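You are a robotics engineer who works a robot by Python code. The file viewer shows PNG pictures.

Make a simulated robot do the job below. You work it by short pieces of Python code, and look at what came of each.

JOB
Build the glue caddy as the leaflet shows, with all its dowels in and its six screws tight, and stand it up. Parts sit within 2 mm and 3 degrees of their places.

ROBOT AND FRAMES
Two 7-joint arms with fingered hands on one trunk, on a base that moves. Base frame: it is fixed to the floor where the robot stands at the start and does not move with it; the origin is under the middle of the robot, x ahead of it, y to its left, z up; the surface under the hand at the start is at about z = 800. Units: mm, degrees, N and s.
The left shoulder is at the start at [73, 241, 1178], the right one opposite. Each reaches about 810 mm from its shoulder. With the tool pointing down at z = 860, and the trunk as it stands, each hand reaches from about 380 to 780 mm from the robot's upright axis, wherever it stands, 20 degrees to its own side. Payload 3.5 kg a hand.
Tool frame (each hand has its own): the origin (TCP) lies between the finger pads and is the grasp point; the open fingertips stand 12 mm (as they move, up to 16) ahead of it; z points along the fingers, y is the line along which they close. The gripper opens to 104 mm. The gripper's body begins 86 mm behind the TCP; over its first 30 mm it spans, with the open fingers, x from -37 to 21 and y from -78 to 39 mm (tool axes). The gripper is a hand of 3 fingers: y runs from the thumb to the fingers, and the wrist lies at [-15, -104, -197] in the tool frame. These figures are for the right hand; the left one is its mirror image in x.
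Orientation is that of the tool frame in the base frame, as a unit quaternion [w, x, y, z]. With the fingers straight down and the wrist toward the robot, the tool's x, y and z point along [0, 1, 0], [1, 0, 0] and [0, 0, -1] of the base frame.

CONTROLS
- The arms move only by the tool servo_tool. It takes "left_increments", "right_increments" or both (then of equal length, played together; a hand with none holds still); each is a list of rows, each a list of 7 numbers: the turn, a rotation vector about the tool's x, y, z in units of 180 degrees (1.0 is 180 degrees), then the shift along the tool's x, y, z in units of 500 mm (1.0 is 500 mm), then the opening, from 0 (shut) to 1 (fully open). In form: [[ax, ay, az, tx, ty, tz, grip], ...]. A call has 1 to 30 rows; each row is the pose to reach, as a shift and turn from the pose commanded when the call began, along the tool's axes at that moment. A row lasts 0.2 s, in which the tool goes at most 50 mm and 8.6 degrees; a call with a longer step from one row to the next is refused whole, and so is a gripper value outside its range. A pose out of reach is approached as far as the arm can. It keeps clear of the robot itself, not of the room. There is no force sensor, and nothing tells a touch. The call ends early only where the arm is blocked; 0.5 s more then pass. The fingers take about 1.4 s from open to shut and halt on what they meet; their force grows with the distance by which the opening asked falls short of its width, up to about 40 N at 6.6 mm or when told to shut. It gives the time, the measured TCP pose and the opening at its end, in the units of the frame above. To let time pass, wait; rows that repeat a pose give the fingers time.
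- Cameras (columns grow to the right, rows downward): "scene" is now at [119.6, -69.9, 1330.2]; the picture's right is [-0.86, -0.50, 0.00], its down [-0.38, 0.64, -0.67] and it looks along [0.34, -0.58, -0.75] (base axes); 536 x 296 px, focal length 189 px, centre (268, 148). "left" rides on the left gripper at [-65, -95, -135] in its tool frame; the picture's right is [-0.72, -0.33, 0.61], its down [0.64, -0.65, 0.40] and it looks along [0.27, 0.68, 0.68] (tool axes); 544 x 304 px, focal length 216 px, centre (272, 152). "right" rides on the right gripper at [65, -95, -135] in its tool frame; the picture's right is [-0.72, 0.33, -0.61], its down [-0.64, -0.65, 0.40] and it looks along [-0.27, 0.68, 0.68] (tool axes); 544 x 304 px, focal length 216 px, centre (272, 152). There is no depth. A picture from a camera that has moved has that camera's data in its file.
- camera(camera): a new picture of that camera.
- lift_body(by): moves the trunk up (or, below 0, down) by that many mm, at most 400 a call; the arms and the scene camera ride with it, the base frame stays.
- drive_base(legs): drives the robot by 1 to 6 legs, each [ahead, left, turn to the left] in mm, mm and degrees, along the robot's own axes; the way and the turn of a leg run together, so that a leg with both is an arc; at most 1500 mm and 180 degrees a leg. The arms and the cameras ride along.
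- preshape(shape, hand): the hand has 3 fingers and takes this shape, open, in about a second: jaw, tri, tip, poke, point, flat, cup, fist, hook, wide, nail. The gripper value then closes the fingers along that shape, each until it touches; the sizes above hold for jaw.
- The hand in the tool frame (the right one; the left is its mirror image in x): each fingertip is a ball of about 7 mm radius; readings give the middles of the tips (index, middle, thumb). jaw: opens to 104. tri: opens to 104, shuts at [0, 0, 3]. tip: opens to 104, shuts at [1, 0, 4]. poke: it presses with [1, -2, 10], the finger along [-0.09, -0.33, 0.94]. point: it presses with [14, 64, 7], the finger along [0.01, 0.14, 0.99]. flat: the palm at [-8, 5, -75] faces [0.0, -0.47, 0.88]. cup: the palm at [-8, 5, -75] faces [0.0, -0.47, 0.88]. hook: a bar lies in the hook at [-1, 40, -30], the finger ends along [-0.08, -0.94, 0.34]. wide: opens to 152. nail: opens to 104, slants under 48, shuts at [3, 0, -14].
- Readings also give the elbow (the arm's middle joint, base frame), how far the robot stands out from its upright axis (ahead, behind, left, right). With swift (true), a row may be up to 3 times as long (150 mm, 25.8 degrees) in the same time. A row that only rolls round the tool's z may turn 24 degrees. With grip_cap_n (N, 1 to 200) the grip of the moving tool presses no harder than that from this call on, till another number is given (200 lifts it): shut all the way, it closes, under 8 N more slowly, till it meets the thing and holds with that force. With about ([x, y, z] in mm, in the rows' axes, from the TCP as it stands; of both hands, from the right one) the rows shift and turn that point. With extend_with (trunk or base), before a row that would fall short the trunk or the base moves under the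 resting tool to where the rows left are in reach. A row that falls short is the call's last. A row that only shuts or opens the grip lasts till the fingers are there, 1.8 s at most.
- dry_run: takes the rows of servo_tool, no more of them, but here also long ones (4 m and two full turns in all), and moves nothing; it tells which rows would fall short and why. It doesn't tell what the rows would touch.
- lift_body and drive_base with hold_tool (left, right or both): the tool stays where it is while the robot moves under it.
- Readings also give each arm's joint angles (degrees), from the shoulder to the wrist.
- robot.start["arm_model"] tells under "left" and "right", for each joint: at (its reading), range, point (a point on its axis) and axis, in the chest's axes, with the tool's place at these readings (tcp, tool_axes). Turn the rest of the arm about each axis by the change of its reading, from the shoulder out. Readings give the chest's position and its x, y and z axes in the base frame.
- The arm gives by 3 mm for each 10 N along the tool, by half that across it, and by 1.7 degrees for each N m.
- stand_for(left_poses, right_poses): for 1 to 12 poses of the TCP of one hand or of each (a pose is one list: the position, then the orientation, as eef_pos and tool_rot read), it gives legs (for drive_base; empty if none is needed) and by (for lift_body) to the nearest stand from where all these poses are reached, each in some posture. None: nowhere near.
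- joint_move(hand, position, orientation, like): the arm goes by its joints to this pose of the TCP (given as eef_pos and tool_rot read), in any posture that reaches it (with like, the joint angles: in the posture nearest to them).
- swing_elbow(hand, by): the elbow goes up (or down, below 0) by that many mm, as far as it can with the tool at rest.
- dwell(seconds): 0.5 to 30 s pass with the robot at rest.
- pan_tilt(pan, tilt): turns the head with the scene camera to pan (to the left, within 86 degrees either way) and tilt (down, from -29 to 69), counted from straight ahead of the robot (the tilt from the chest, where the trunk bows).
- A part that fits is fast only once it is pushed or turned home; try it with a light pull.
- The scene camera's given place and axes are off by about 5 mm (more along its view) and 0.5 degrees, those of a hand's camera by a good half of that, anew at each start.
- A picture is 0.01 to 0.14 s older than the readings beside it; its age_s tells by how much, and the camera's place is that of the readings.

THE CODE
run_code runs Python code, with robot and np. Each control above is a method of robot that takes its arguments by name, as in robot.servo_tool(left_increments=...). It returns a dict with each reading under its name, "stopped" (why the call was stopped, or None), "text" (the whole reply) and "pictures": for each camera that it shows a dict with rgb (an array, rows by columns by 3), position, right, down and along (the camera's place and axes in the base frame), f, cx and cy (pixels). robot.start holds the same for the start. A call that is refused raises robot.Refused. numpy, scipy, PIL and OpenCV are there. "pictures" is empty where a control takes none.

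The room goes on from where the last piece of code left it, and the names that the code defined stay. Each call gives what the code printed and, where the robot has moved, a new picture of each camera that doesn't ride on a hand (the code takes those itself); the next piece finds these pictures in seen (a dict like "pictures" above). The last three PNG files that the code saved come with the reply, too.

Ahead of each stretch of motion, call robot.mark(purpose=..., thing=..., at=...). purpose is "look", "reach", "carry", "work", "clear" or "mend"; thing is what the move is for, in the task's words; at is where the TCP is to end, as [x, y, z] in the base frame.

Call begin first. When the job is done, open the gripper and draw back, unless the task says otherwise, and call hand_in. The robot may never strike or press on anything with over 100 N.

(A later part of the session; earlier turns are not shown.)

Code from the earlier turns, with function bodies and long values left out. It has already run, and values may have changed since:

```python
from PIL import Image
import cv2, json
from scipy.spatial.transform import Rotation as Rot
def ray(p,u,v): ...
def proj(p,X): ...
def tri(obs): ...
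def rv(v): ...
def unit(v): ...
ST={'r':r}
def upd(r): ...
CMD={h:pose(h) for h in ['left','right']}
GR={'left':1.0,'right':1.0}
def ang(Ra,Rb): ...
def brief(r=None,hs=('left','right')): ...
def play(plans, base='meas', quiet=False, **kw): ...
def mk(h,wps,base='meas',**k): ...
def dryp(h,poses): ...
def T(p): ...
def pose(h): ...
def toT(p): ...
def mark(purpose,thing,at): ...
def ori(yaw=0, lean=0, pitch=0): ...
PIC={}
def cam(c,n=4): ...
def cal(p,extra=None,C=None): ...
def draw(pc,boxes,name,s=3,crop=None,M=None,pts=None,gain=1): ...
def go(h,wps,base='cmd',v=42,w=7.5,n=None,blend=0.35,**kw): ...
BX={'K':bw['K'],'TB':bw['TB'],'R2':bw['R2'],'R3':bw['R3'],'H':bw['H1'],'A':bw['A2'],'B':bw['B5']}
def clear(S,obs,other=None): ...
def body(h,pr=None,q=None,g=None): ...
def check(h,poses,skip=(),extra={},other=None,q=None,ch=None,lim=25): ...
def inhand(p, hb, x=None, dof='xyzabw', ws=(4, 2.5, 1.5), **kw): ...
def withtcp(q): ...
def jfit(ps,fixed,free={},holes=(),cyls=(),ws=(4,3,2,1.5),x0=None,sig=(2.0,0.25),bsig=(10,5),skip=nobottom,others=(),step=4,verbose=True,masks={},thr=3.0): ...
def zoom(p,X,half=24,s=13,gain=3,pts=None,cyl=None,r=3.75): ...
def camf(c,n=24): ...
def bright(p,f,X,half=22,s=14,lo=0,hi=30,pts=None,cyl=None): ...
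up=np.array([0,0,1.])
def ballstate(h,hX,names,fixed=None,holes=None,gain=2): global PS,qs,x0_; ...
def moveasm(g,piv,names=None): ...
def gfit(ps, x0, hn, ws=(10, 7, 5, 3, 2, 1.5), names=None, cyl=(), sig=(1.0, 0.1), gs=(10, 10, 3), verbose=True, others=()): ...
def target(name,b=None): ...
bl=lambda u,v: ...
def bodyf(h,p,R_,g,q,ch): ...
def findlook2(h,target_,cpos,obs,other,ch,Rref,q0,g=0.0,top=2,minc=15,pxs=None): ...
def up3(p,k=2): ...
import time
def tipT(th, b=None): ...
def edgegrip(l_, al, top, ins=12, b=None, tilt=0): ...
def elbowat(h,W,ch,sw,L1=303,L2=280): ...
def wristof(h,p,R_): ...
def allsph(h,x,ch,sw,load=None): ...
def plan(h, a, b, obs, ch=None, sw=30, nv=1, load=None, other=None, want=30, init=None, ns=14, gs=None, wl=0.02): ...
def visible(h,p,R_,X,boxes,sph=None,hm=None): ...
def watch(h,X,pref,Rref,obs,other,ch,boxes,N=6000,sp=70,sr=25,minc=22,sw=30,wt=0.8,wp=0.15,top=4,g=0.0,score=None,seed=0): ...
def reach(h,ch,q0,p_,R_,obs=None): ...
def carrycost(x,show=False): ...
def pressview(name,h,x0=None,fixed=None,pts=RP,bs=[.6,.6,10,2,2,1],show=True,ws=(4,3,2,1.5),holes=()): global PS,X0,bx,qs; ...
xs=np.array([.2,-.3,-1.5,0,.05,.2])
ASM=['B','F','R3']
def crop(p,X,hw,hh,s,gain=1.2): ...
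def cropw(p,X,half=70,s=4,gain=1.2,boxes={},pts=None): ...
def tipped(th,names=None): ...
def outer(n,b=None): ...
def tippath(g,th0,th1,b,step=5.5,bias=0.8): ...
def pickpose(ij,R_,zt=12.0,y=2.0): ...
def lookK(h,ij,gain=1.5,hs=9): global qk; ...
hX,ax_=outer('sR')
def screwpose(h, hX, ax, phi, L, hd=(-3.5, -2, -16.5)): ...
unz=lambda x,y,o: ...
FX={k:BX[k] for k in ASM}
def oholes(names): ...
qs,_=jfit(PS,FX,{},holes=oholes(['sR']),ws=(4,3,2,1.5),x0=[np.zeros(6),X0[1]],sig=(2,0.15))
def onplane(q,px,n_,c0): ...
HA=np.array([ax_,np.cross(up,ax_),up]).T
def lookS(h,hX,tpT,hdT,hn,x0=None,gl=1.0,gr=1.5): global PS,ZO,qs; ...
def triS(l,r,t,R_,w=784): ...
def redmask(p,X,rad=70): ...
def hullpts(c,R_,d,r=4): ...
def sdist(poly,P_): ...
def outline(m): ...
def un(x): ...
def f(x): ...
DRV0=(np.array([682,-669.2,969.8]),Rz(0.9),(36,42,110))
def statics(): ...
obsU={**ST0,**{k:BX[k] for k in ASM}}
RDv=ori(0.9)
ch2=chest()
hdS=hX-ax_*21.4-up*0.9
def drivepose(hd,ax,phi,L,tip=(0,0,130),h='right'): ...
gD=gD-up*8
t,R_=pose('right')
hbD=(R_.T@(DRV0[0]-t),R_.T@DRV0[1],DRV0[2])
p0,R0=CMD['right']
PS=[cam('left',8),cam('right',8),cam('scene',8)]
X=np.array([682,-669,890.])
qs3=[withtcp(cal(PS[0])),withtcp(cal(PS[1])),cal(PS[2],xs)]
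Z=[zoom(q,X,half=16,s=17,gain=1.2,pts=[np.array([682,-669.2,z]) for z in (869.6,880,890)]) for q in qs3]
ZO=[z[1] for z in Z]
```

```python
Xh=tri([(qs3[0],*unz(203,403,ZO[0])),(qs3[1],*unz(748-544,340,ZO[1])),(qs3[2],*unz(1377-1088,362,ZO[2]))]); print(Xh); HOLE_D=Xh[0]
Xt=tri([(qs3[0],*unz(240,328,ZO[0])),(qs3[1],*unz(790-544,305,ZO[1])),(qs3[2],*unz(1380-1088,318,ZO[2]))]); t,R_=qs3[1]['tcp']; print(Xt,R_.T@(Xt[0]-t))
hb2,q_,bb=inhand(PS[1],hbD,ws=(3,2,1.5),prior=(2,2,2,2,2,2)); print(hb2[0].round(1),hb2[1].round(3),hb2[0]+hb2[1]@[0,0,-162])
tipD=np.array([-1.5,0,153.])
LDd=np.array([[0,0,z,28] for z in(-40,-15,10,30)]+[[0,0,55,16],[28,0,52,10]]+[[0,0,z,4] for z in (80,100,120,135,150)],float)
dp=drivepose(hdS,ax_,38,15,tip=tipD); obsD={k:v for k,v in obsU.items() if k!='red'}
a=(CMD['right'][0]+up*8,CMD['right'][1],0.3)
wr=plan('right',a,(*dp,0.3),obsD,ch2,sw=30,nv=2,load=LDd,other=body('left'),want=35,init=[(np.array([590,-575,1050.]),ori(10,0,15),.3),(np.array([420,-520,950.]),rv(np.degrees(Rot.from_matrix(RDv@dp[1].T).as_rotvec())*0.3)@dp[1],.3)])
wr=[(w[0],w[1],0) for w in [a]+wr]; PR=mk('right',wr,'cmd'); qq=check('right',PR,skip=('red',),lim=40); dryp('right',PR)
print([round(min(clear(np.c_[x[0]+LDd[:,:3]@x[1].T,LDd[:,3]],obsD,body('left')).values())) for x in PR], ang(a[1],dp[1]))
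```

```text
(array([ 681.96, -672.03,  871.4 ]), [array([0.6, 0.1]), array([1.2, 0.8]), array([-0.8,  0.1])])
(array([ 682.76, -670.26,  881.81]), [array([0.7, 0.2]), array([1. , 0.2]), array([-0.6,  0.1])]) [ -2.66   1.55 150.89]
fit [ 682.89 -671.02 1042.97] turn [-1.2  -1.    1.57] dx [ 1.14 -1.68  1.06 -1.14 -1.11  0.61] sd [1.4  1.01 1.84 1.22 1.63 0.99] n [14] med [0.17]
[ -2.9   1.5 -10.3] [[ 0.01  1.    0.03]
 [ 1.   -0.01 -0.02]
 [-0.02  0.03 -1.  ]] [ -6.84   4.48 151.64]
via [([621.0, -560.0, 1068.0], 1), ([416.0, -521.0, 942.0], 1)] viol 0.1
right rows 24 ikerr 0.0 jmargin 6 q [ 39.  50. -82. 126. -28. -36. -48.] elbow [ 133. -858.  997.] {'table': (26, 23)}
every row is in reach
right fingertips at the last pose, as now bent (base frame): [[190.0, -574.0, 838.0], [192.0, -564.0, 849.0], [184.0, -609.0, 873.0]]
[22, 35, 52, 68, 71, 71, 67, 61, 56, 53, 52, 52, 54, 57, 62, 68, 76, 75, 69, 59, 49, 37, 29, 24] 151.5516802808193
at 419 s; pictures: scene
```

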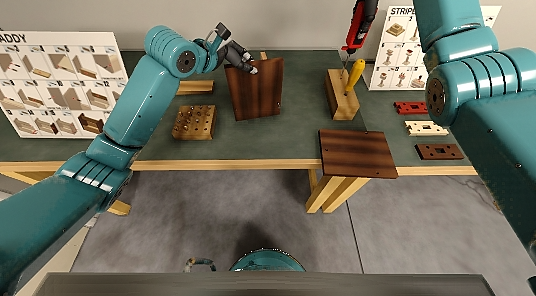

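```python
tipD=np.array([-2,0.7,151.5])
play({'right':PR},'cmd'); print(ST['r']['right_fingertips'])
def lookB(hd,tipT_,x0=None,hn=(),half=(22,30),gains=(1.3,1.6),fit=True,scene=False):
    global qs,PS,ZO
    PS=[cam('left',8),cam('right',8)]+([cam('scene',6)] if scene else [])
    if fit: qs,_=jfit(PS,FX,{},holes=oholes(hn),ws=(4,3,2,1.5),x0=x0 or [q['x'] for q in qs[:len(PS)]],sig=(1.5,0.15),verbose=True)
    else: qs=[dict(withtcp(cal(p,q['x'])),x=q['x']) for p,q in zip(PS,qs)]
    t,R_=qs[1]['tcp']; a=t+R_@tipT_; print('no slip: bit-head',(HA.T@(a-hd)).round(2),'cmd-meas',(HA.T@(CMD['right'][0]-pose('right')[0])).round(2))
    Z=[zoom(q,hd-ax_*4,half=hf,s=780/2/hf,gain=gn,pts=[hX,hd,a]) for q,hf,gn in zip(qs,half,gains)]; ZO=[z[1] for z in Z]
    Image.fromarray(np.hstack([z[0][:780,:780] for z in Z])).save('a.png'); return t,R_
t,R_=lookB(hdS,tipD,x0=[np.zeros(6),np.zeros(6)])
Image.fromarray(np.vstack([draw(q,FX,None,2,gain=1.2) for q in qs])).save('b.png')
```

```text
right p [ 388.41 -483.9   855.  ] z [0.98 0.21 0.  ] y [-0.17  0.77 -0.62] open 30.1 cmd-meas [-1.17  0.57  1.12] 0.18 q [38.9, 49.9, -83.1, 125.3, -29.1, -35.3, -47.2]
t 423.9 stopped None
[[3.0, 24.8, 4.2], [-12.6, 26.0, 4.3], [-3.4, -24.1, 2.5]]
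left [ 0.25 -1.16  0.15 -0.   -0.06 -0.02] [(72, 0.12), 0, 0]
right [-1.35  0.38 -2.71 -0.05 -0.03  0.07] [(88, 0.07), 0, 0]
no slip: bit-head [-16.98  -2.47   0.78] cmd-meas [-1.02  0.8   1.12]
at 424 s; pictures: scene, a.png, b.png
```

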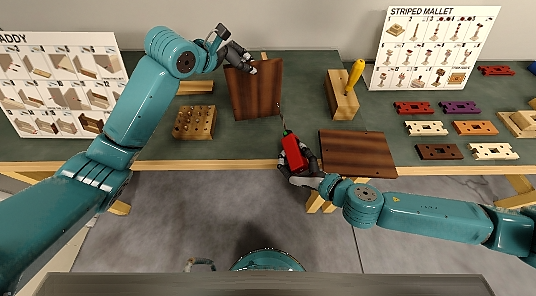

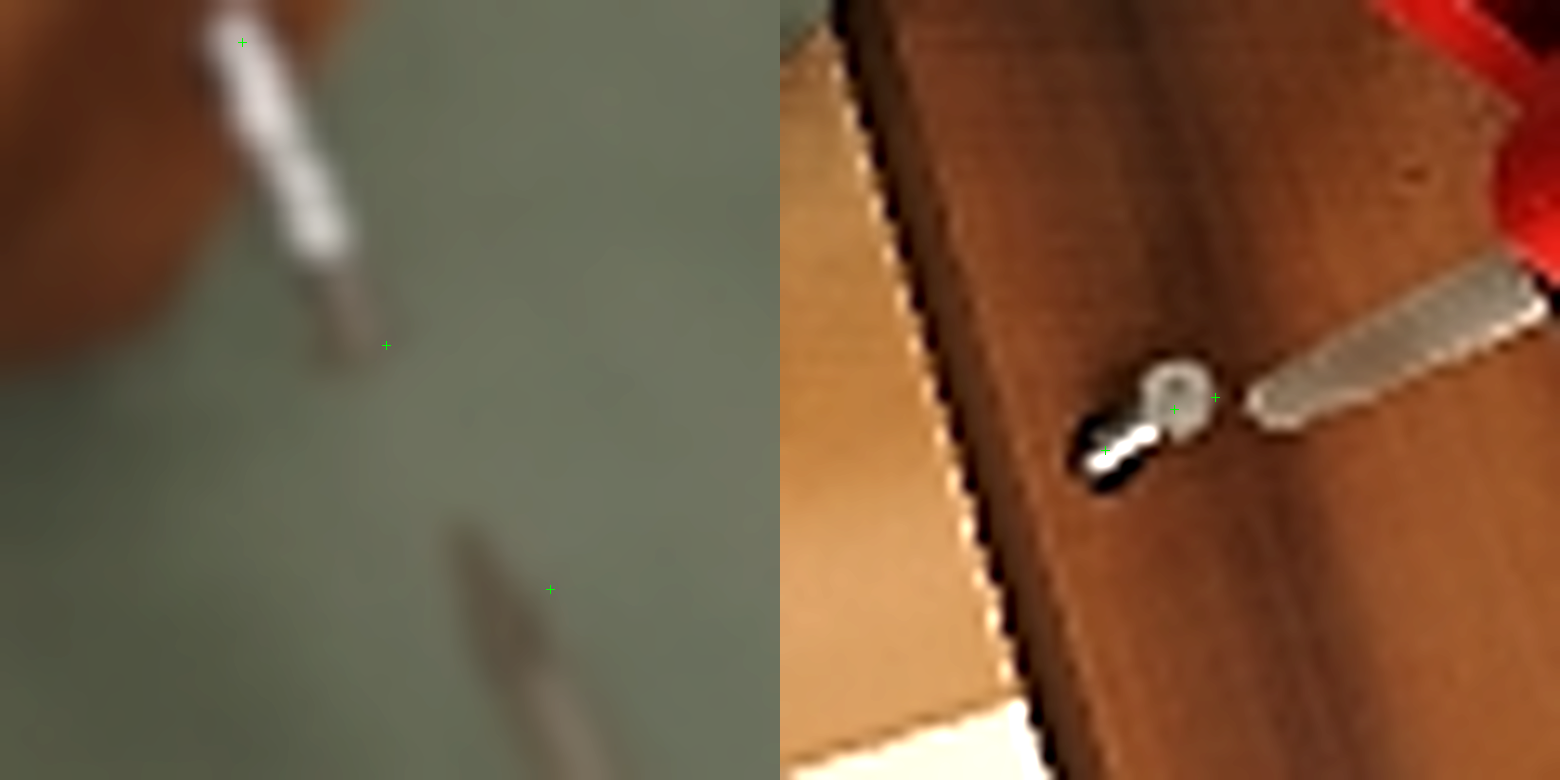

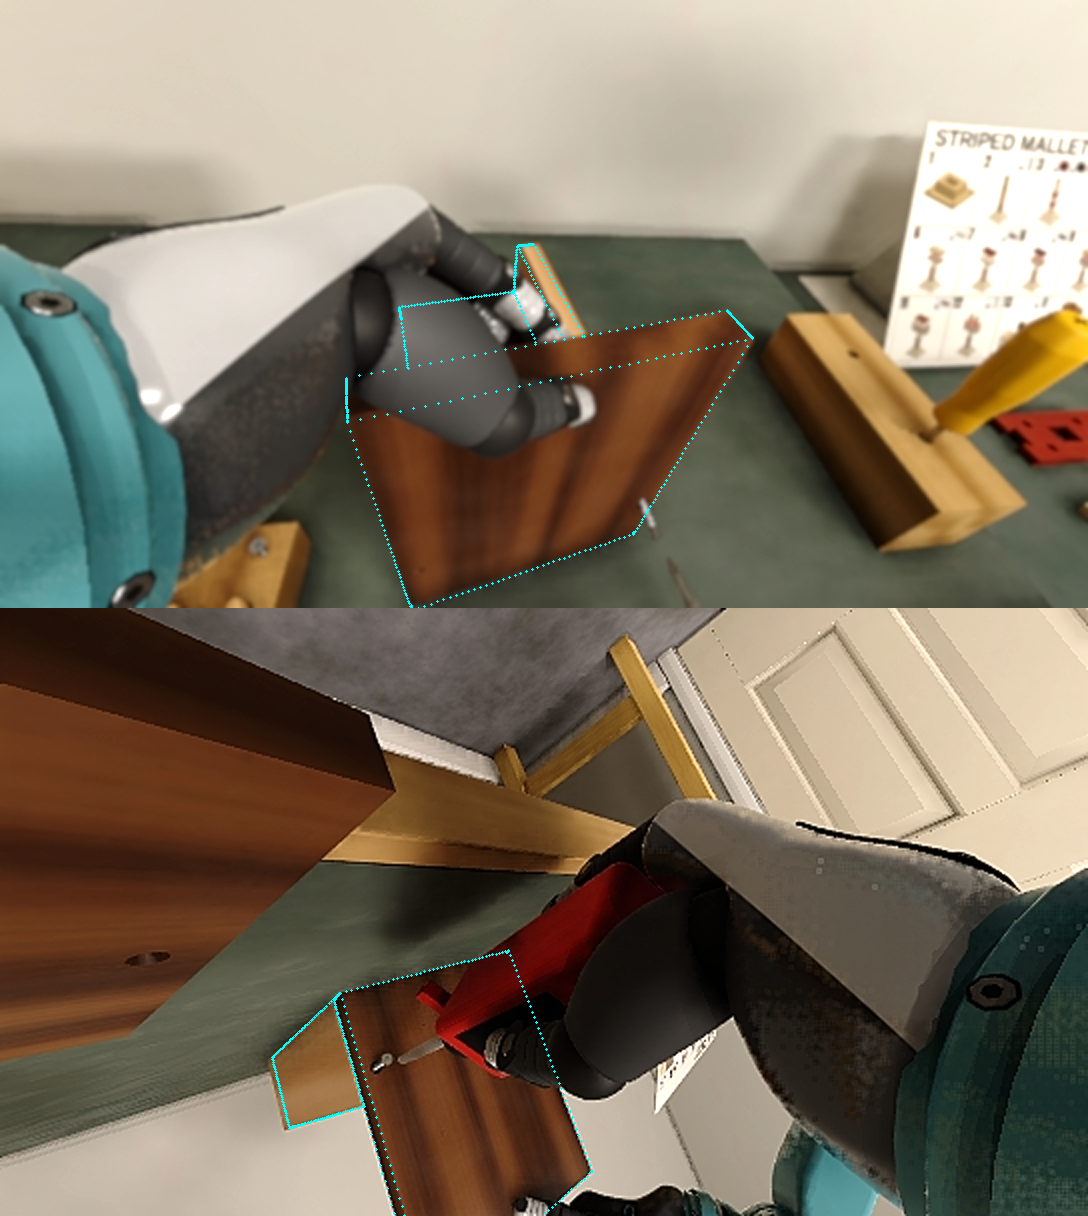

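```python
def triB(l,r,w=780):
    X,e=tri([(qs[0],*unz(*l,ZO[0])),(qs[1],*unz(r[0]-w,r[1],ZO[1]))]); print('rel hole',(HA.T@(X-hX)).round(2),'tool',(R_.T@(X-t)).round(1),e); return X
hdW=triB((355,345),(1177,397)); tpW=triB((462,522),(1250,408)); print('bit-head',HA.T@(tpW-hdW))
n1=np.cross(ray(qs[0],*unz(462,522,ZO[0])),ray(qs[0],*unz(572,770,ZO[0]))); n2=np.cross(ray(qs[1],*unz(1250-780,408,ZO[1])),ray(qs[1],*unz(1527-780,283,ZO[1]))); a=unit(np.cross(n1,n2)); a*=np.sign(a@ax_); print('axis',HA.T@a,R_.T@a)
print('from grip',HA.T@unit(tpW-(t+R_@[-3,0.5,3])))
```

```text
rel hole [-20.35   1.31  -2.08] tool [ -2.7   4.9 169.5] [array([ 0.2, -0.2]), array([ 0.2, -0.2])]
rel hole [-33.57   2.34   2.11] tool [ -6.7   3.1 156.3] [array([-0.1,  0.1]), array([-0.1,  0.1])]
bit-head [-13.22   1.04   4.19]
axis [ 1.   -0.05  0.01] [ 0.03 -0.04  1.  ]
from grip [1.   0.03 0.01]
at 424 s; pictures: none, as the robot has not moved
```

```python
tipD=R_.T@(tpW-t); hdS=hdW
p0,R0=CMD['right']
go('right',[(p0+HA@[11,-1.0,-4.2],R0,0)],n=3)
t,R_=lookB(hdS,tipD,half=(14,18))
```

```text
right p [ 398.24 -482.37  852.2 ] z [0.98 0.21 0.  ] y [-0.17  0.77 -0.61] open 30.1 cmd-meas [-0.03  0.4  -0.28] 0.11 q [40.0, 48.7, -82.8, 123.1, -28.0, -34.2, -47.1]
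t 425.0 stopped None
left [ 0.3  -1.32  0.23 -0.02 -0.06 -0.02] [(71, 0.09), 0, 0]
right [-0.65  0.32 -2.61 -0.04  0.02  0.02] [(88, 0.04), 0, 0]
no slip: bit-head [-1.23  0.88  0.18] cmd-meas [ 0.05  0.4  -0.28]
at 425 s; pictures: scene, a.png
```

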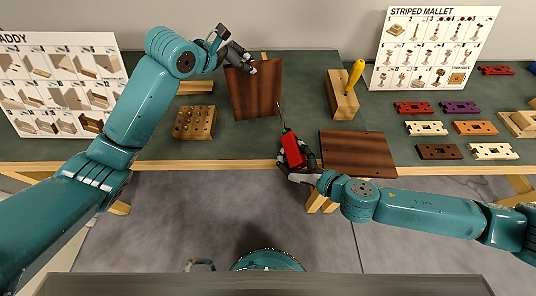

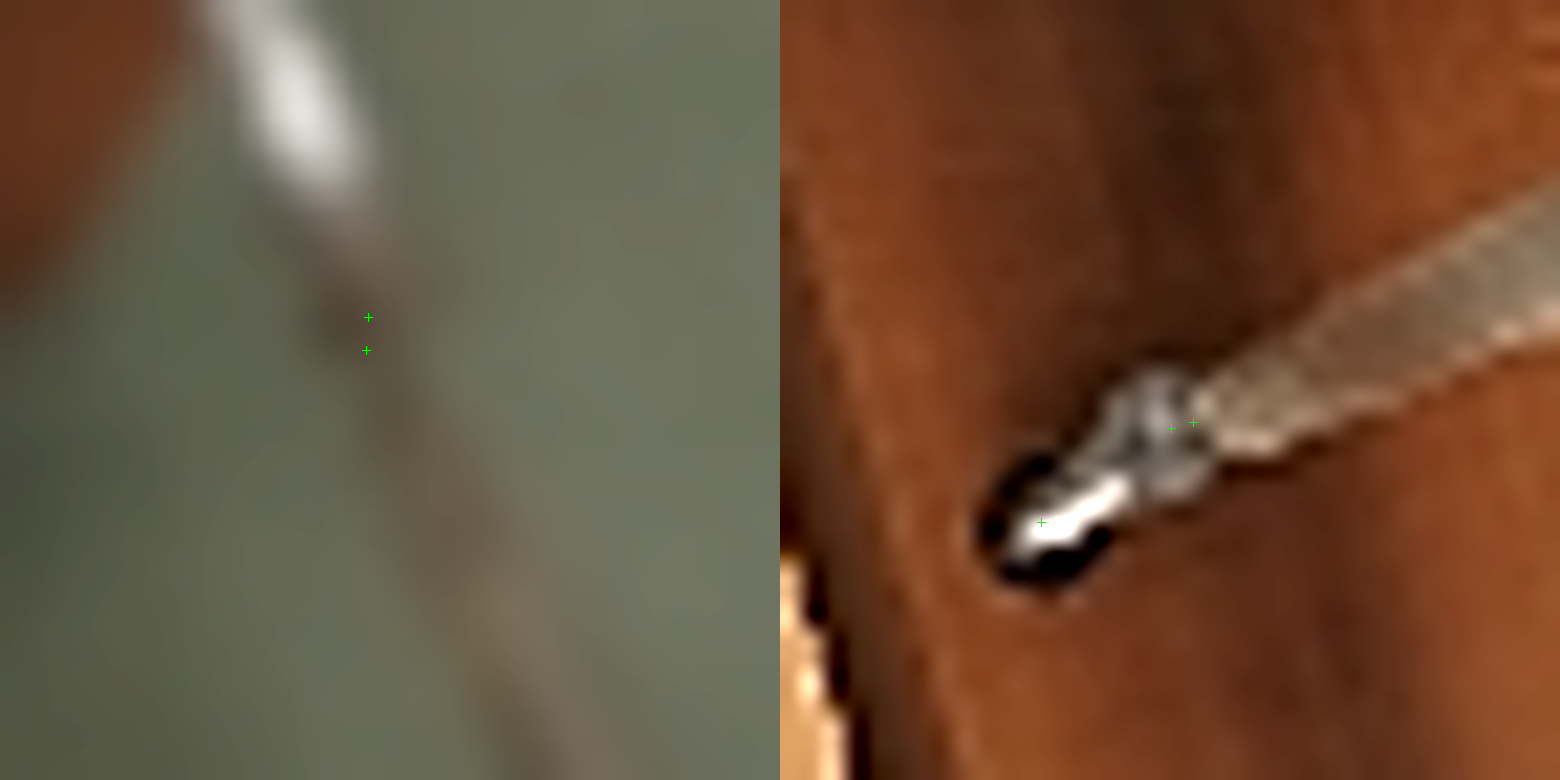

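```python
mark('work','screw',CMD['right'][0]+ax_*27)
p0,R0=CMD['right']; pl,Rl=CMD['left']; gHold=(pl.copy(),Rl.copy())
Rr=[(p0+HA@d,R0,0) for d in ([1.5,-0.6,0],[3,-1.1,0.6],[4.5,-1.6,1.3],[6,-1.8,1.7],[7.5,-1.8,1.7],[8,-1.8,1.7],[8,-1.8,1.7],[8,-1.8,1.7])]
L=[(pl-up*d,Rl,0) for d in (2,4)]
play({'left':L,'right':Rr},'cmd'); print(ST['r']['right_fingertips'])
t,R_=lookB(hdS,tipD,half=(18,22),fit=False)
```

```text
left p [ 566.63 -365.47  995.8 ] z [ 0.16 -0.71 -0.68] y [0.98 0.22 0.  ] open 7.5 cmd-meas [-1.79 -0.64 -3.6 ] 0.4 q [50.4, 18.4, -33.2, 99.9, 31.9, -66.9, 70.9]
right p [ 404.24 -482.58  853.7 ] z [0.98 0.21 0.  ] y [-0.17  0.77 -0.61] open 30.0 cmd-meas [ 2.17  0.54 -0.08] 0.13 q [41.2, 48.6, -82.8, 122.4, -26.4, -33.5, -47.4]
t 427.0 stopped None
[[3.0, 24.8, 4.2], [-12.6, 26.0, 4.3], [-3.4, -24.1, 2.5]]
no slip: bit-head [ 4.27 -0.35  2.91] cmd-meas [ 2.24  0.07 -0.08]
at 427 s; pictures: scene, a.png
```

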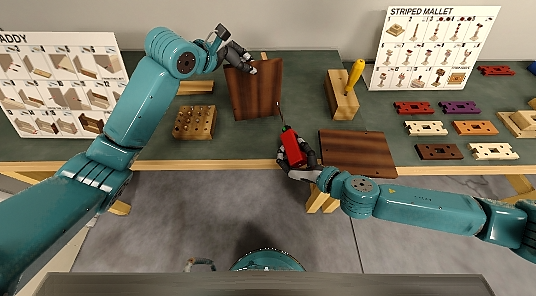

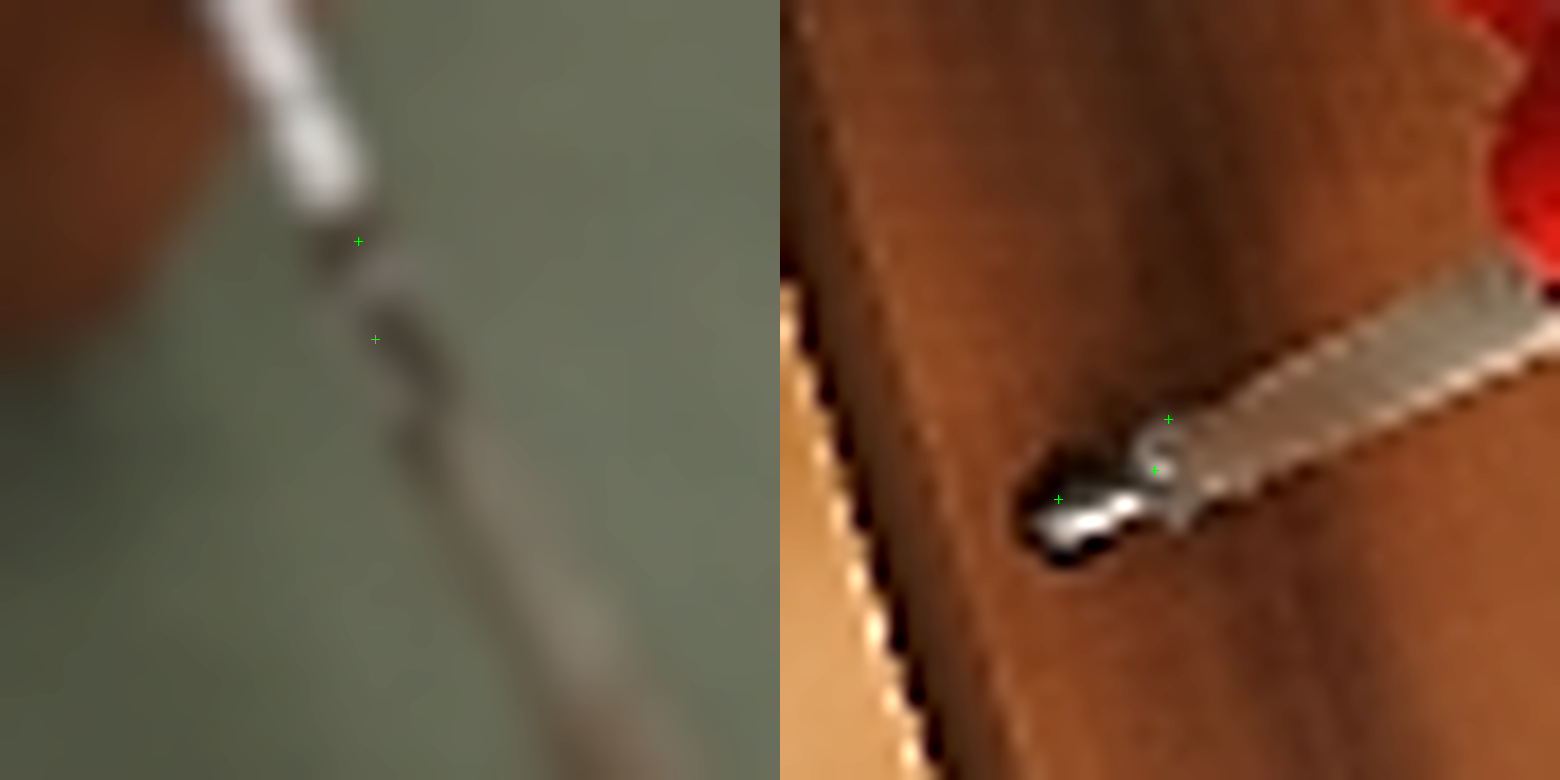

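```python
p0,R0=CMD['right']; m0=pose('right')[0]
play({'right':[(p0+HA@[d,0,-0.4],R0,0) for d in (1.5,3,4,4,4,4)]},'cmd'); print(ST['r']['right_fingertips'],HA.T@(pose('right')[0]-m0))
t,R_=lookB(hdS,tipD,half=(18,22),fit=False)
Image.fromarray(np.vstack([draw(q,FX,None,2,gain=1.2) for q in qs])).save('b.png')
```

```text
right p [ 406.35 -482.49  853.1 ] z [0.98 0.21 0.  ] y [-0.17  0.77 -0.62] open 30.7 cmd-meas [3.96 1.3  0.12] 0.19 q [41.4, 48.4, -82.8, 122.0, -26.2, -33.4, -47.5]
t 428.4 stopped None
[[2.5, 25.2, 2.4], [-13.1, 27.0, 2.8], [-3.4, -24.1, 2.5]] [ 2.09 -0.37 -0.6 ]
no slip: bit-head [6.61 0.5  2.  ] cmd-meas [4.15 0.43 0.12]
at 429 s; pictures: scene, a.png, b.png
```

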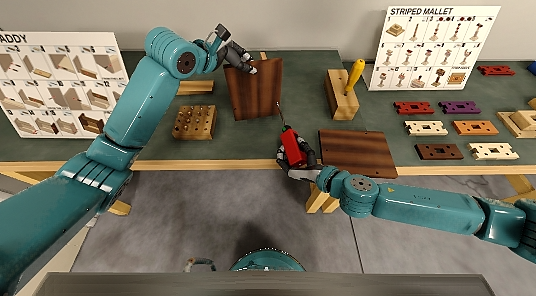

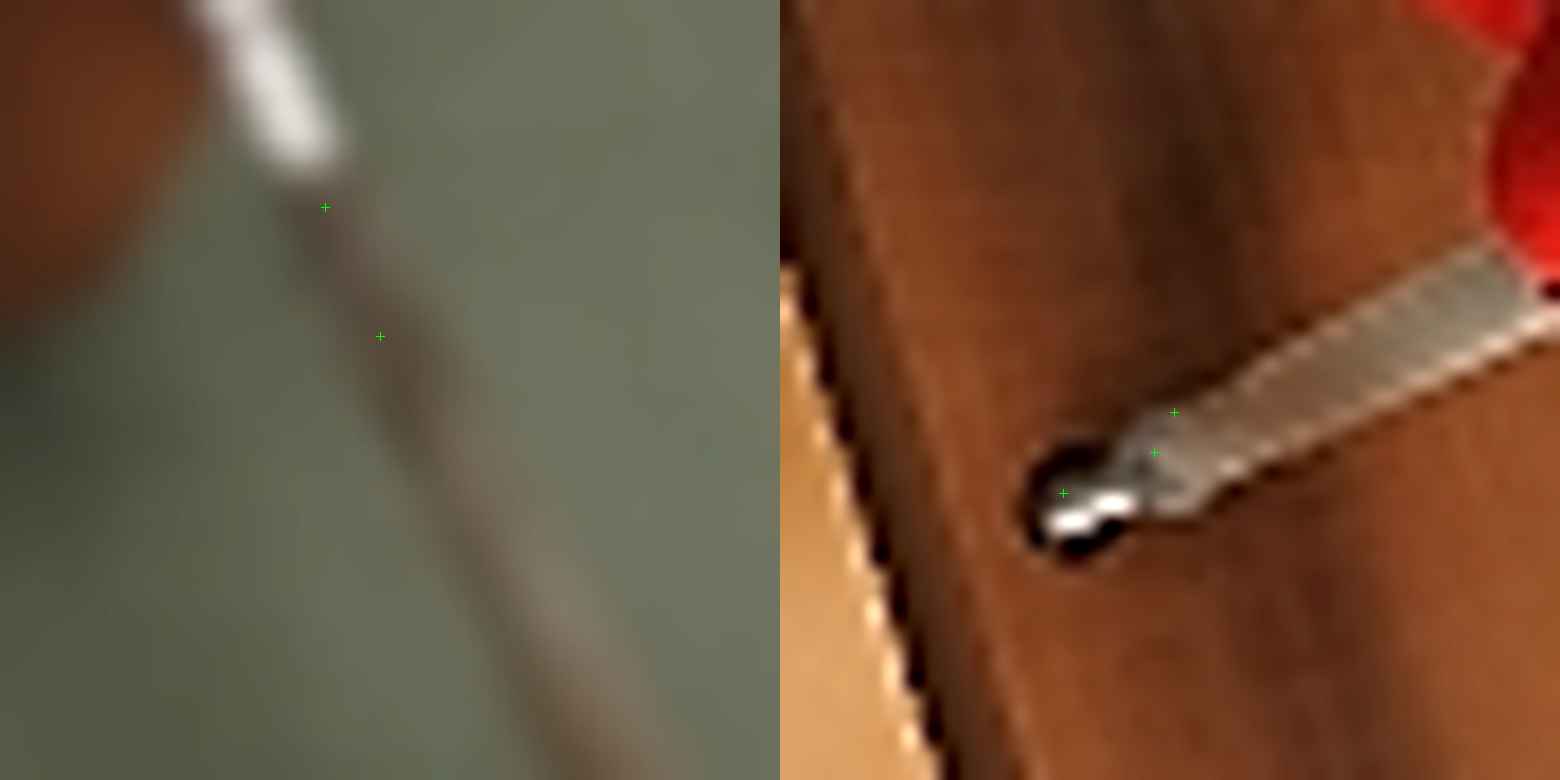

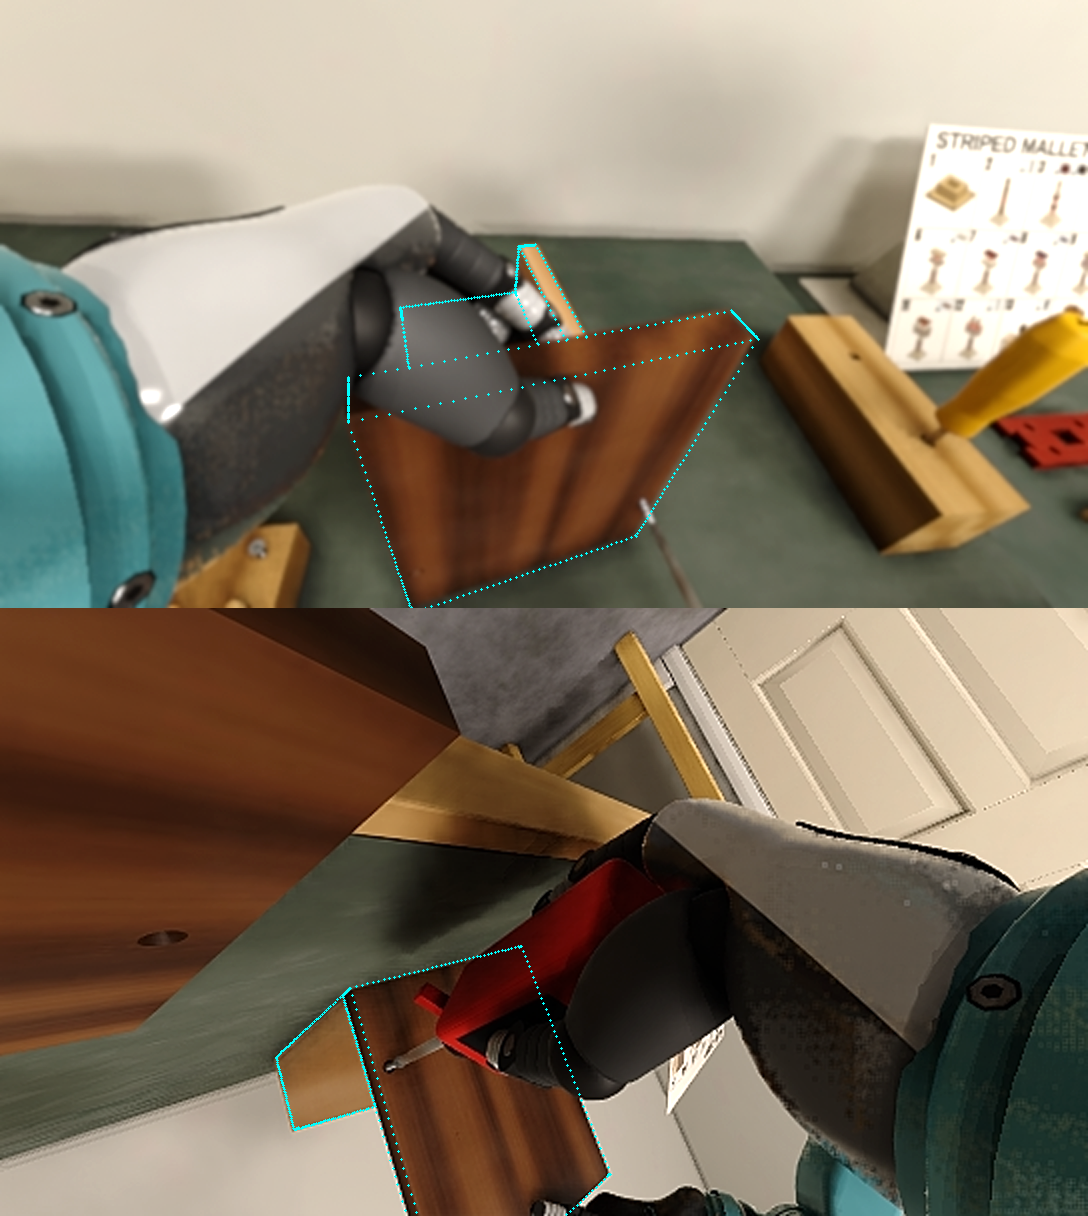

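```python
xx=[q['x'] for q in qs[:2]]+[xs]
PS=[cam('left',8),cam('right',8),cam('scene',6)]
old={k:BX[k] for k in ASM}
xn=gfit(PS,xx,[],ws=(3,2,1.5),sig=(0.4,0.04)); FX={k:BX[k] for k in ASM}; hX2,ax2=outer('sR'); print(HA.T@(hX2-hX))
def profile(q,hX,ax,s0=-34,s1=6):
    ss=np.arange(s0,s1,0.25); uv=proj(q,hX+ax*ss[:,None]).astype(np.float32); n=unit(np.array([uv[-1,1]-uv[0,1],uv[0,0]-uv[-1,0]]))
    P_=uv[None]+np.arange(-6,6.01,0.25)[:,None,None]*n; im=cv2.remap(q['rgb'],P_[...,0].astype(np.float32),P_[...,1].astype(np.float32),cv2.INTER_CUBIC); im=cv2.resize(im,None,fx=6,fy=4,interpolation=cv2.INTER_CUBIC)
    for s in range(int(s0/5)*5,s1,5): x=int((s-s0)*24); cv2.line(im,(x,0),(x,18),(0,255,255),1); cv2.putText(im,str(s),(x+2,30),0,0.45,(0,255,255),1)
    return im
Image.fromarray(np.vstack([profile(cal(PS[0],xn[0]),hX2,ax2),profile(cal(PS[2],xn[2]),hX2,ax2)])).save('a.png')
```

```text
assembly moved [ 2.12  1.33 -0.74] now [ 568.02 -369.68  905.2 ] [-74.3  60.7 -60.7]
[ 1.44  0.97 -0.  ]
at 431 s; pictures: a.png
```

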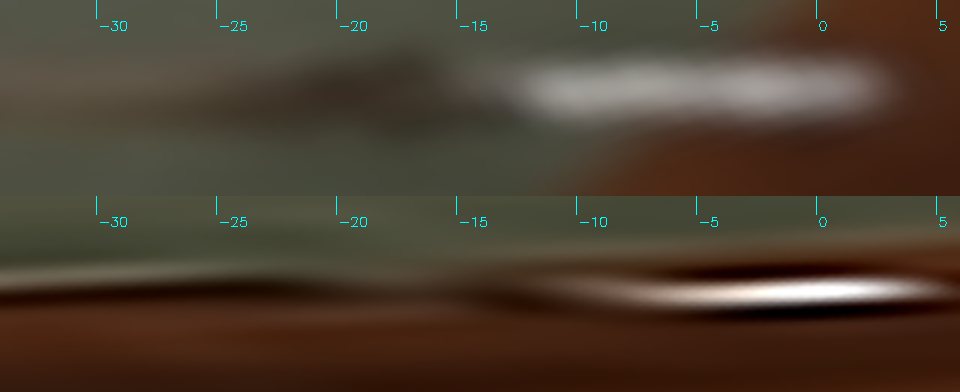

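```python
ims=[]
for i in range(5):
    r=robot.camera(camera='right'); p=toT(r['pictures']['right']); ims.append(zoom(p,hX2-ax2*22,half=16,s=10,gain=1.6)[0]); print(r.get('time'),[k for k in r if 't' in k[:1]], T(np.array(r['right_eef_pos'])).round(1) if 'right_eef_pos' in r else None); time.sleep(0.15)
Image.fromarray(np.hstack(ims)).save('a.png'); print(r['text'][:600])
```

```text
None ['text', 'taken'] None
None ['text', 'taken'] None
None ['text', 'taken'] None
None ['text', 'taken'] None
None ['text', 'taken'] None
taken
at 431 s; pictures: a.png
```

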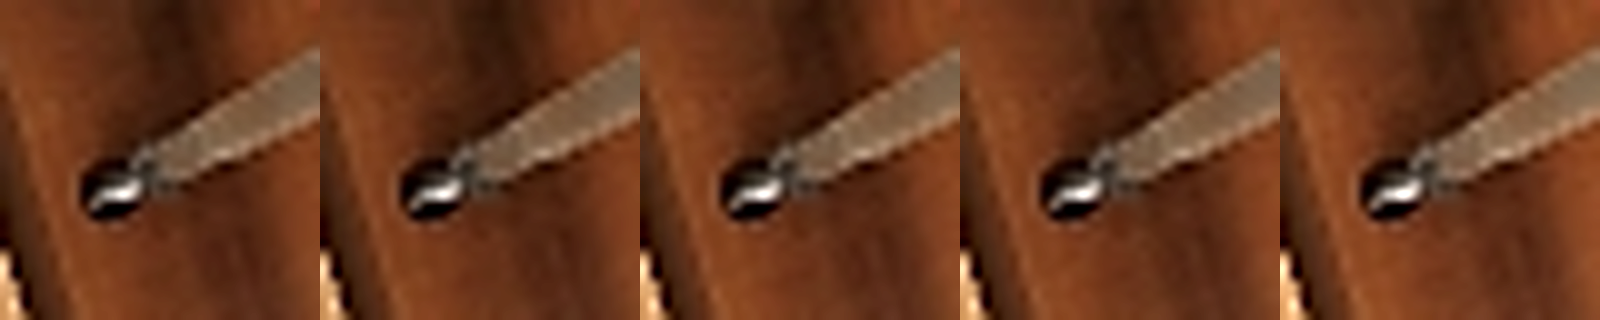

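```python
hX,ax_=hX2,ax2; HA=np.array([ax_,np.cross(up,ax_),up]).T
def feed(h,d,n,ax,hold=0,lat=(0,0,0)):
    p0,R0=CMD[h]; m0=pose(h)[0]
    play({h:[(p0+ax*d*min(1,(k+1)/n)+np.array(lat)*min(1,(k+1)/n),R0,GR[h]) for k in range(n+hold)]},'cmd',quiet=True)
    print('t',ST['r']['t'],'moved',(HA.T@(pose(h)[0]-m0)).round(2),'deflection',(HA.T@(CMD[h][0]-pose(h)[0])).round(2),'twist',np.degrees(Rot.from_matrix(CMD[h][1].T@pose(h)[1]).as_rotvec()).round(2),ST['r'][h+'_fingertips'])
feed('right',5,10,ax_,lat=HA@[0,0.5,0])
PS=[cam('left',3),cam('right',3)]
Image.fromarray(profile(cal(PS[0],xn[0]),hX,ax_)).save('a.png'); Image.fromarray(zoom(cal(PS[1],xn[1]),hX-ax_*15,half=20,s=14,gain=1.6)[0]).save('b.png')
```

```text
t 433.9 moved [ 3.78  1.59 -0.5 ] deflection [ 5.36 -0.6   0.62] twist [-0.13  0.07 -0.09] [[8.8, 23.9, 4.9], [-11.7, 27.5, 3.1], [-4.2, -24.1, 1.7]]
at 434 s; pictures: scene, a.png, b.png
```

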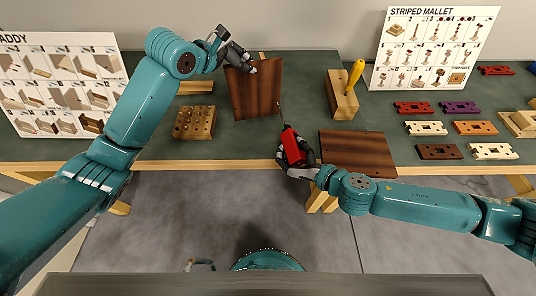

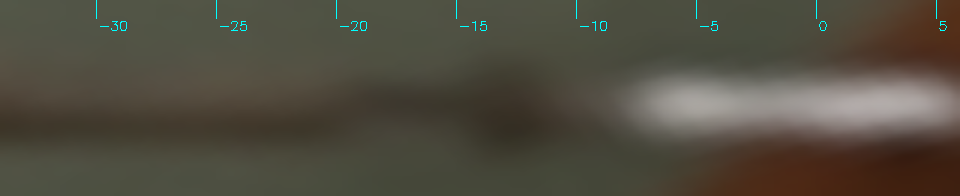

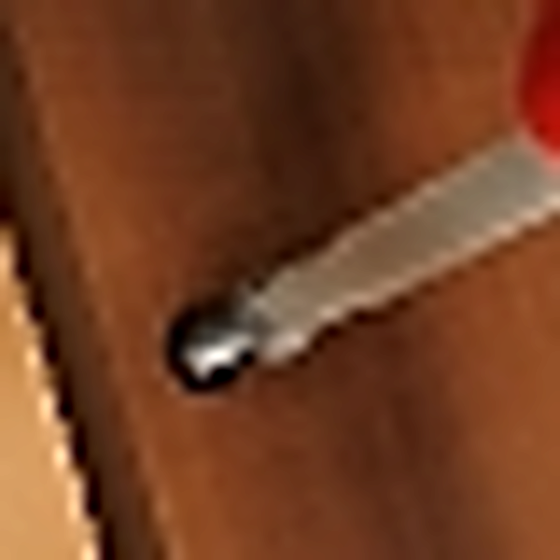

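```python
PS=[cam('left',8),cam('right',8),cam('scene',6)]
xn=gfit(PS,xn,[],ws=(5,3,2,1.5),sig=(0.6,0.05)); FX={k:BX[k] for k in ASM}; hX2,ax2=outer('sR'); print(HA.T@(hX2-hX),np.degrees(np.arctan2(ax2[1],ax2[0])),np.round(xn,2))
brief(ST['r'],('left','right')); print(ST['r']['left_fingertips'])
Image.fromarray(profile(cal(PS[0],xn[0]),hX2,ax2)).save('a.png')
Image.fromarray(np.vstack([draw(cal(p,x),FX,None,2,gain=1.2) for p,x in zip(PS[:2],xn)])).save('b.png'); draw(cal(PS[2],xn[2]),FX,'c.png',6,(200,30,350,190))
```

```text
assembly moved [1.78 0.35 1.34] now [ 569.8  -369.33  905.2 ] [-74.9  59.7 -59.7]
[ 3.48 -0.2   0.  ] 12.832391152286485 [[ 1.18 -1.7  -0.28 -0.04 -0.04 -0.03]
 [-0.43 -0.24 -1.72  0.    0.03  0.05]
 [ 0.28 -0.5  -1.51  0.02  0.05  0.2 ]]
left p [ 566.5  -364.88  995.3 ] z [ 0.17 -0.71 -0.68] y [0.97 0.22 0.01] open 7.7 cmd-meas [-1.66 -1.24 -3.1 ] 0.75 q [50.3, 18.4, -33.2, 99.8, 31.5, -66.8, 71.0]
right p [ 409.74 -480.18  852.6 ] z [ 0.98  0.21 -0.  ] y [-0.17  0.77 -0.62] open 30.2 cmd-meas [5.37 0.48 0.62] 0.17 q [42.1, 47.7, -82.9, 121.4, -25.4, -33.4, -47.8]
t 433.9 stopped None
[[-6.8, 11.4, 4.2], [9.0, 11.9, 3.8], [-1.6, -13.7, 3.2]]
at 436 s; pictures: a.png, b.png, c.png
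```

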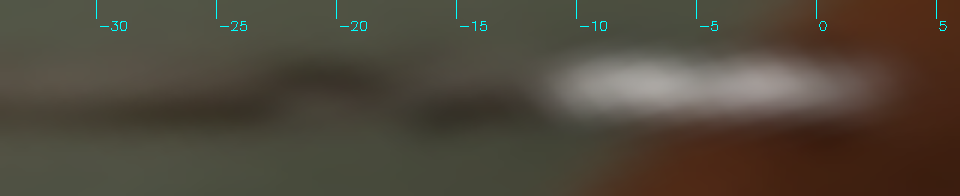

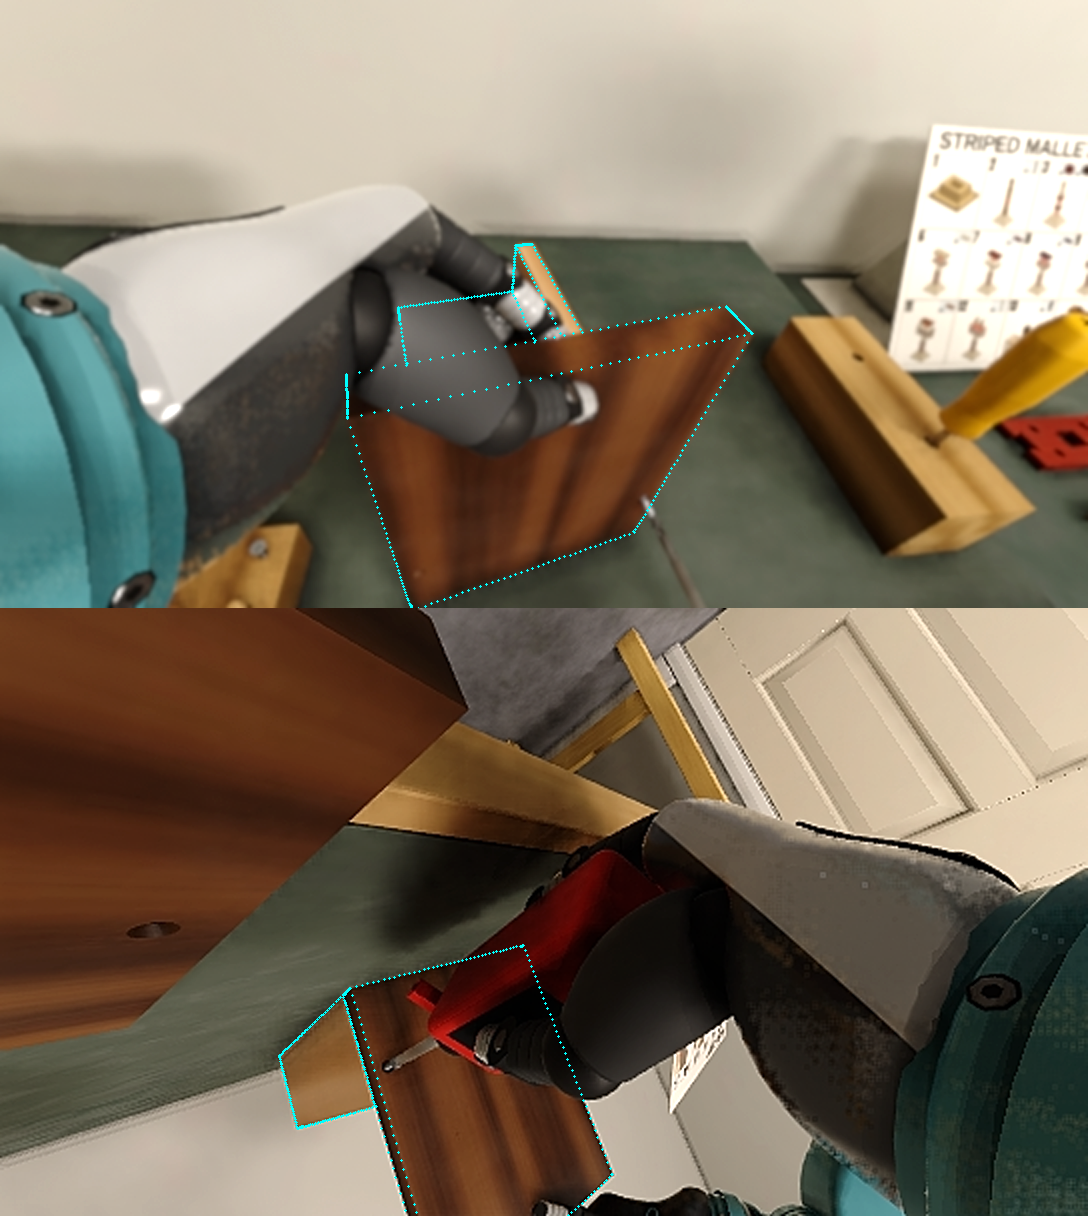

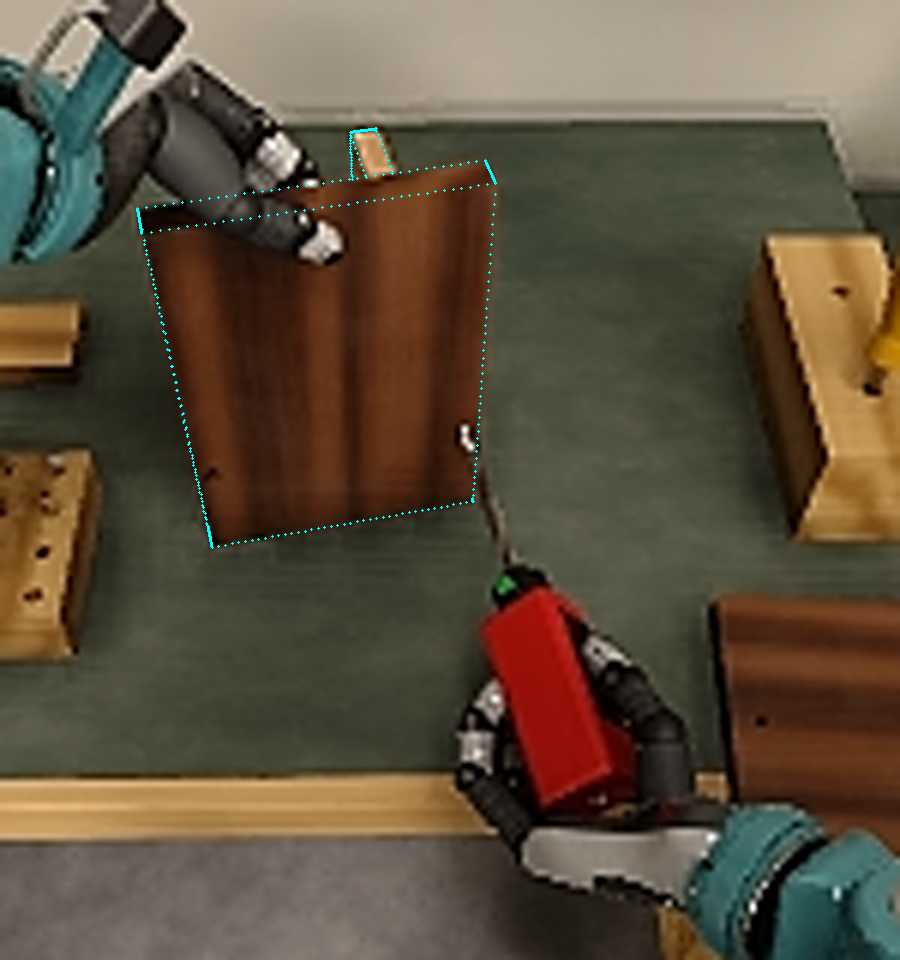

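```python
hX,ax_=hX2,ax2; HA=np.array([ax_,np.cross(up,ax_),up]).T
pl,Rl=CMD['left']; m0=pose('right')[0]
ims=[];im2=[]
play({'left':[(pl-up*2-ax_*0.5,Rl,0),(pl-up*4-ax_*1,Rl,0)]},'cmd'); print(ST['r']['left_fingertips'])
for i in range(3):
    r=ST['r']; print(r['t'],(HA.T@(pose('right')[0]-m0)).round(2),(HA.T@(CMD['right'][0]-pose('right')[0])).round(2),r['right_fingertips'])
    a,b=cam('left',1),cam('right',1); ims.append(profile(cal(a,xn[0]),hX,ax_)); im2.append(zoom(cal(b,xn[1]),hX-ax_*15,half=16,s=10,gain=1.6)[0])
    if i<2: upd(robot.dwell(seconds=0.6))
Image.fromarray(np.vstack(ims+[np.hstack(im2)])).save('a.png')
```

```text
left p [ 566.06 -364.3   995.5 ] z [ 0.17 -0.71 -0.68] y [0.97 0.22 0.01] open 7.7 cmd-meas [-2.19 -2.04 -7.3 ] 0.85 q [49.9, 18.5, -33.1, 100.1, 31.3, -66.3, 71.0]
t 436.6 stopped None
[[-6.8, 11.4, 4.2], [9.0, 11.9, 3.8], [-1.6, -13.7, 3.2]]
436.6 [ 0.56 -0.32  0.1 ] [ 4.79 -0.41  0.52] [[11.7, 23.3, 4.4], [-10.7, 26.3, 3.2], [0.9, -25.3, 3.0]]
437.2 [ 0.56 -0.32  0.  ] [ 4.79 -0.41  0.62] [[11.7, 23.3, 4.4], [-10.7, 26.3, 3.2], [0.9, -25.3, 3.0]]
437.8 [2.26 0.45 0.4 ] [ 3.09 -1.18  0.22] [[-1.1, 24.8, 3.0], [-13.3, 20.5, 1.9], [10.9, -23.7, 3.0]]
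at 438 s; pictures: scene, a.png
```

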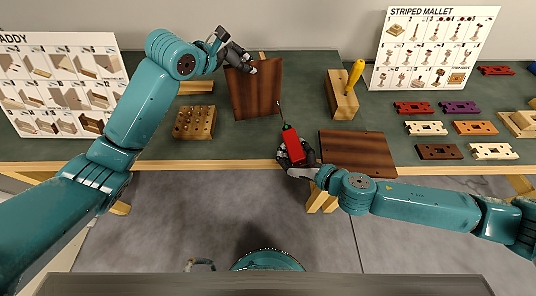

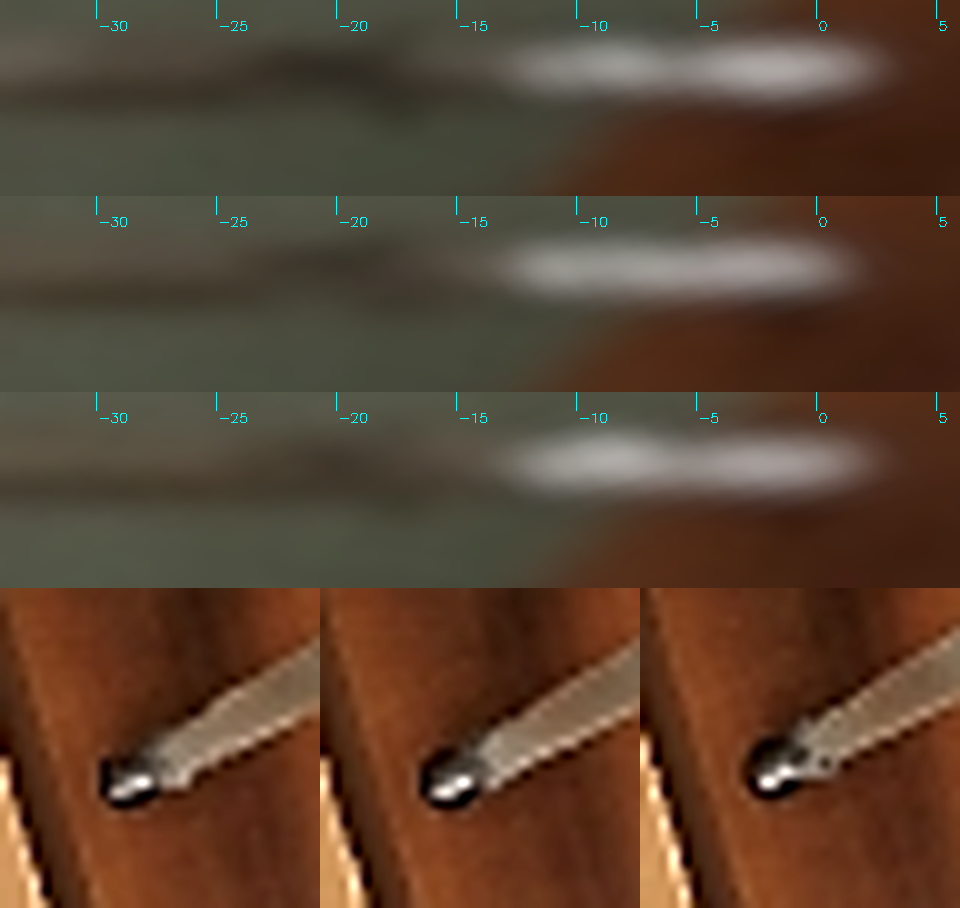

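```python
mark('mend','screw',CMD['right'][0]-ax_*3)
p0,R0=CMD['right']; play({'right':[(p0-ax_*3,R0,0)]},'cmd'); print(ST['r']['right_fingertips'])
PS=[cam('left',8),cam('right',8),cam('scene',6)]
xn=gfit(PS,xn,[],ws=(5,3,2,1.5),sig=(0.6,0.05)); FX={k:BX[k] for k in ASM}; hX2,ax2=outer('sR'); print(HA.T@(hX2-hX),np.degrees(np.arctan2(ax2[1],ax2[0])))
Image.fromarray(profile(cal(PS[0],xn[0]),hX2,ax2)).save('a.png')
draw(cal(PS[1],xn[1]),{},'b.png',4,(160,90,400,270),gain=1.5); draw(cal(PS[2],xn[2]),{},'c.png',9,(250,85,345,190),gain=1.2)
```

```text
right p [ 411.15 -479.95  854.5 ] z [0.98 0.21 0.  ] y [-0.17  0.77 -0.61] open 30.2 cmd-meas [ 1.04 -0.42 -1.28] 0.22 q [41.8, 47.7, -82.7, 121.4, -25.8, -33.4, -47.6]
t 438.6 stopped None
[[-0.7, 26.3, 2.1], [-12.9, 24.6, 2.8], [5.0, -23.8, 3.4]]
assembly moved [-1.74 -0.41 -0.03] now [ 568.06 -369.73  905.2 ] [-74.9  59.8 -59.8]
[-1.82 -0.01 -0.  ] 12.80536669439307
at 439 s; pictures: scene, a.png, b.png, c.png
```

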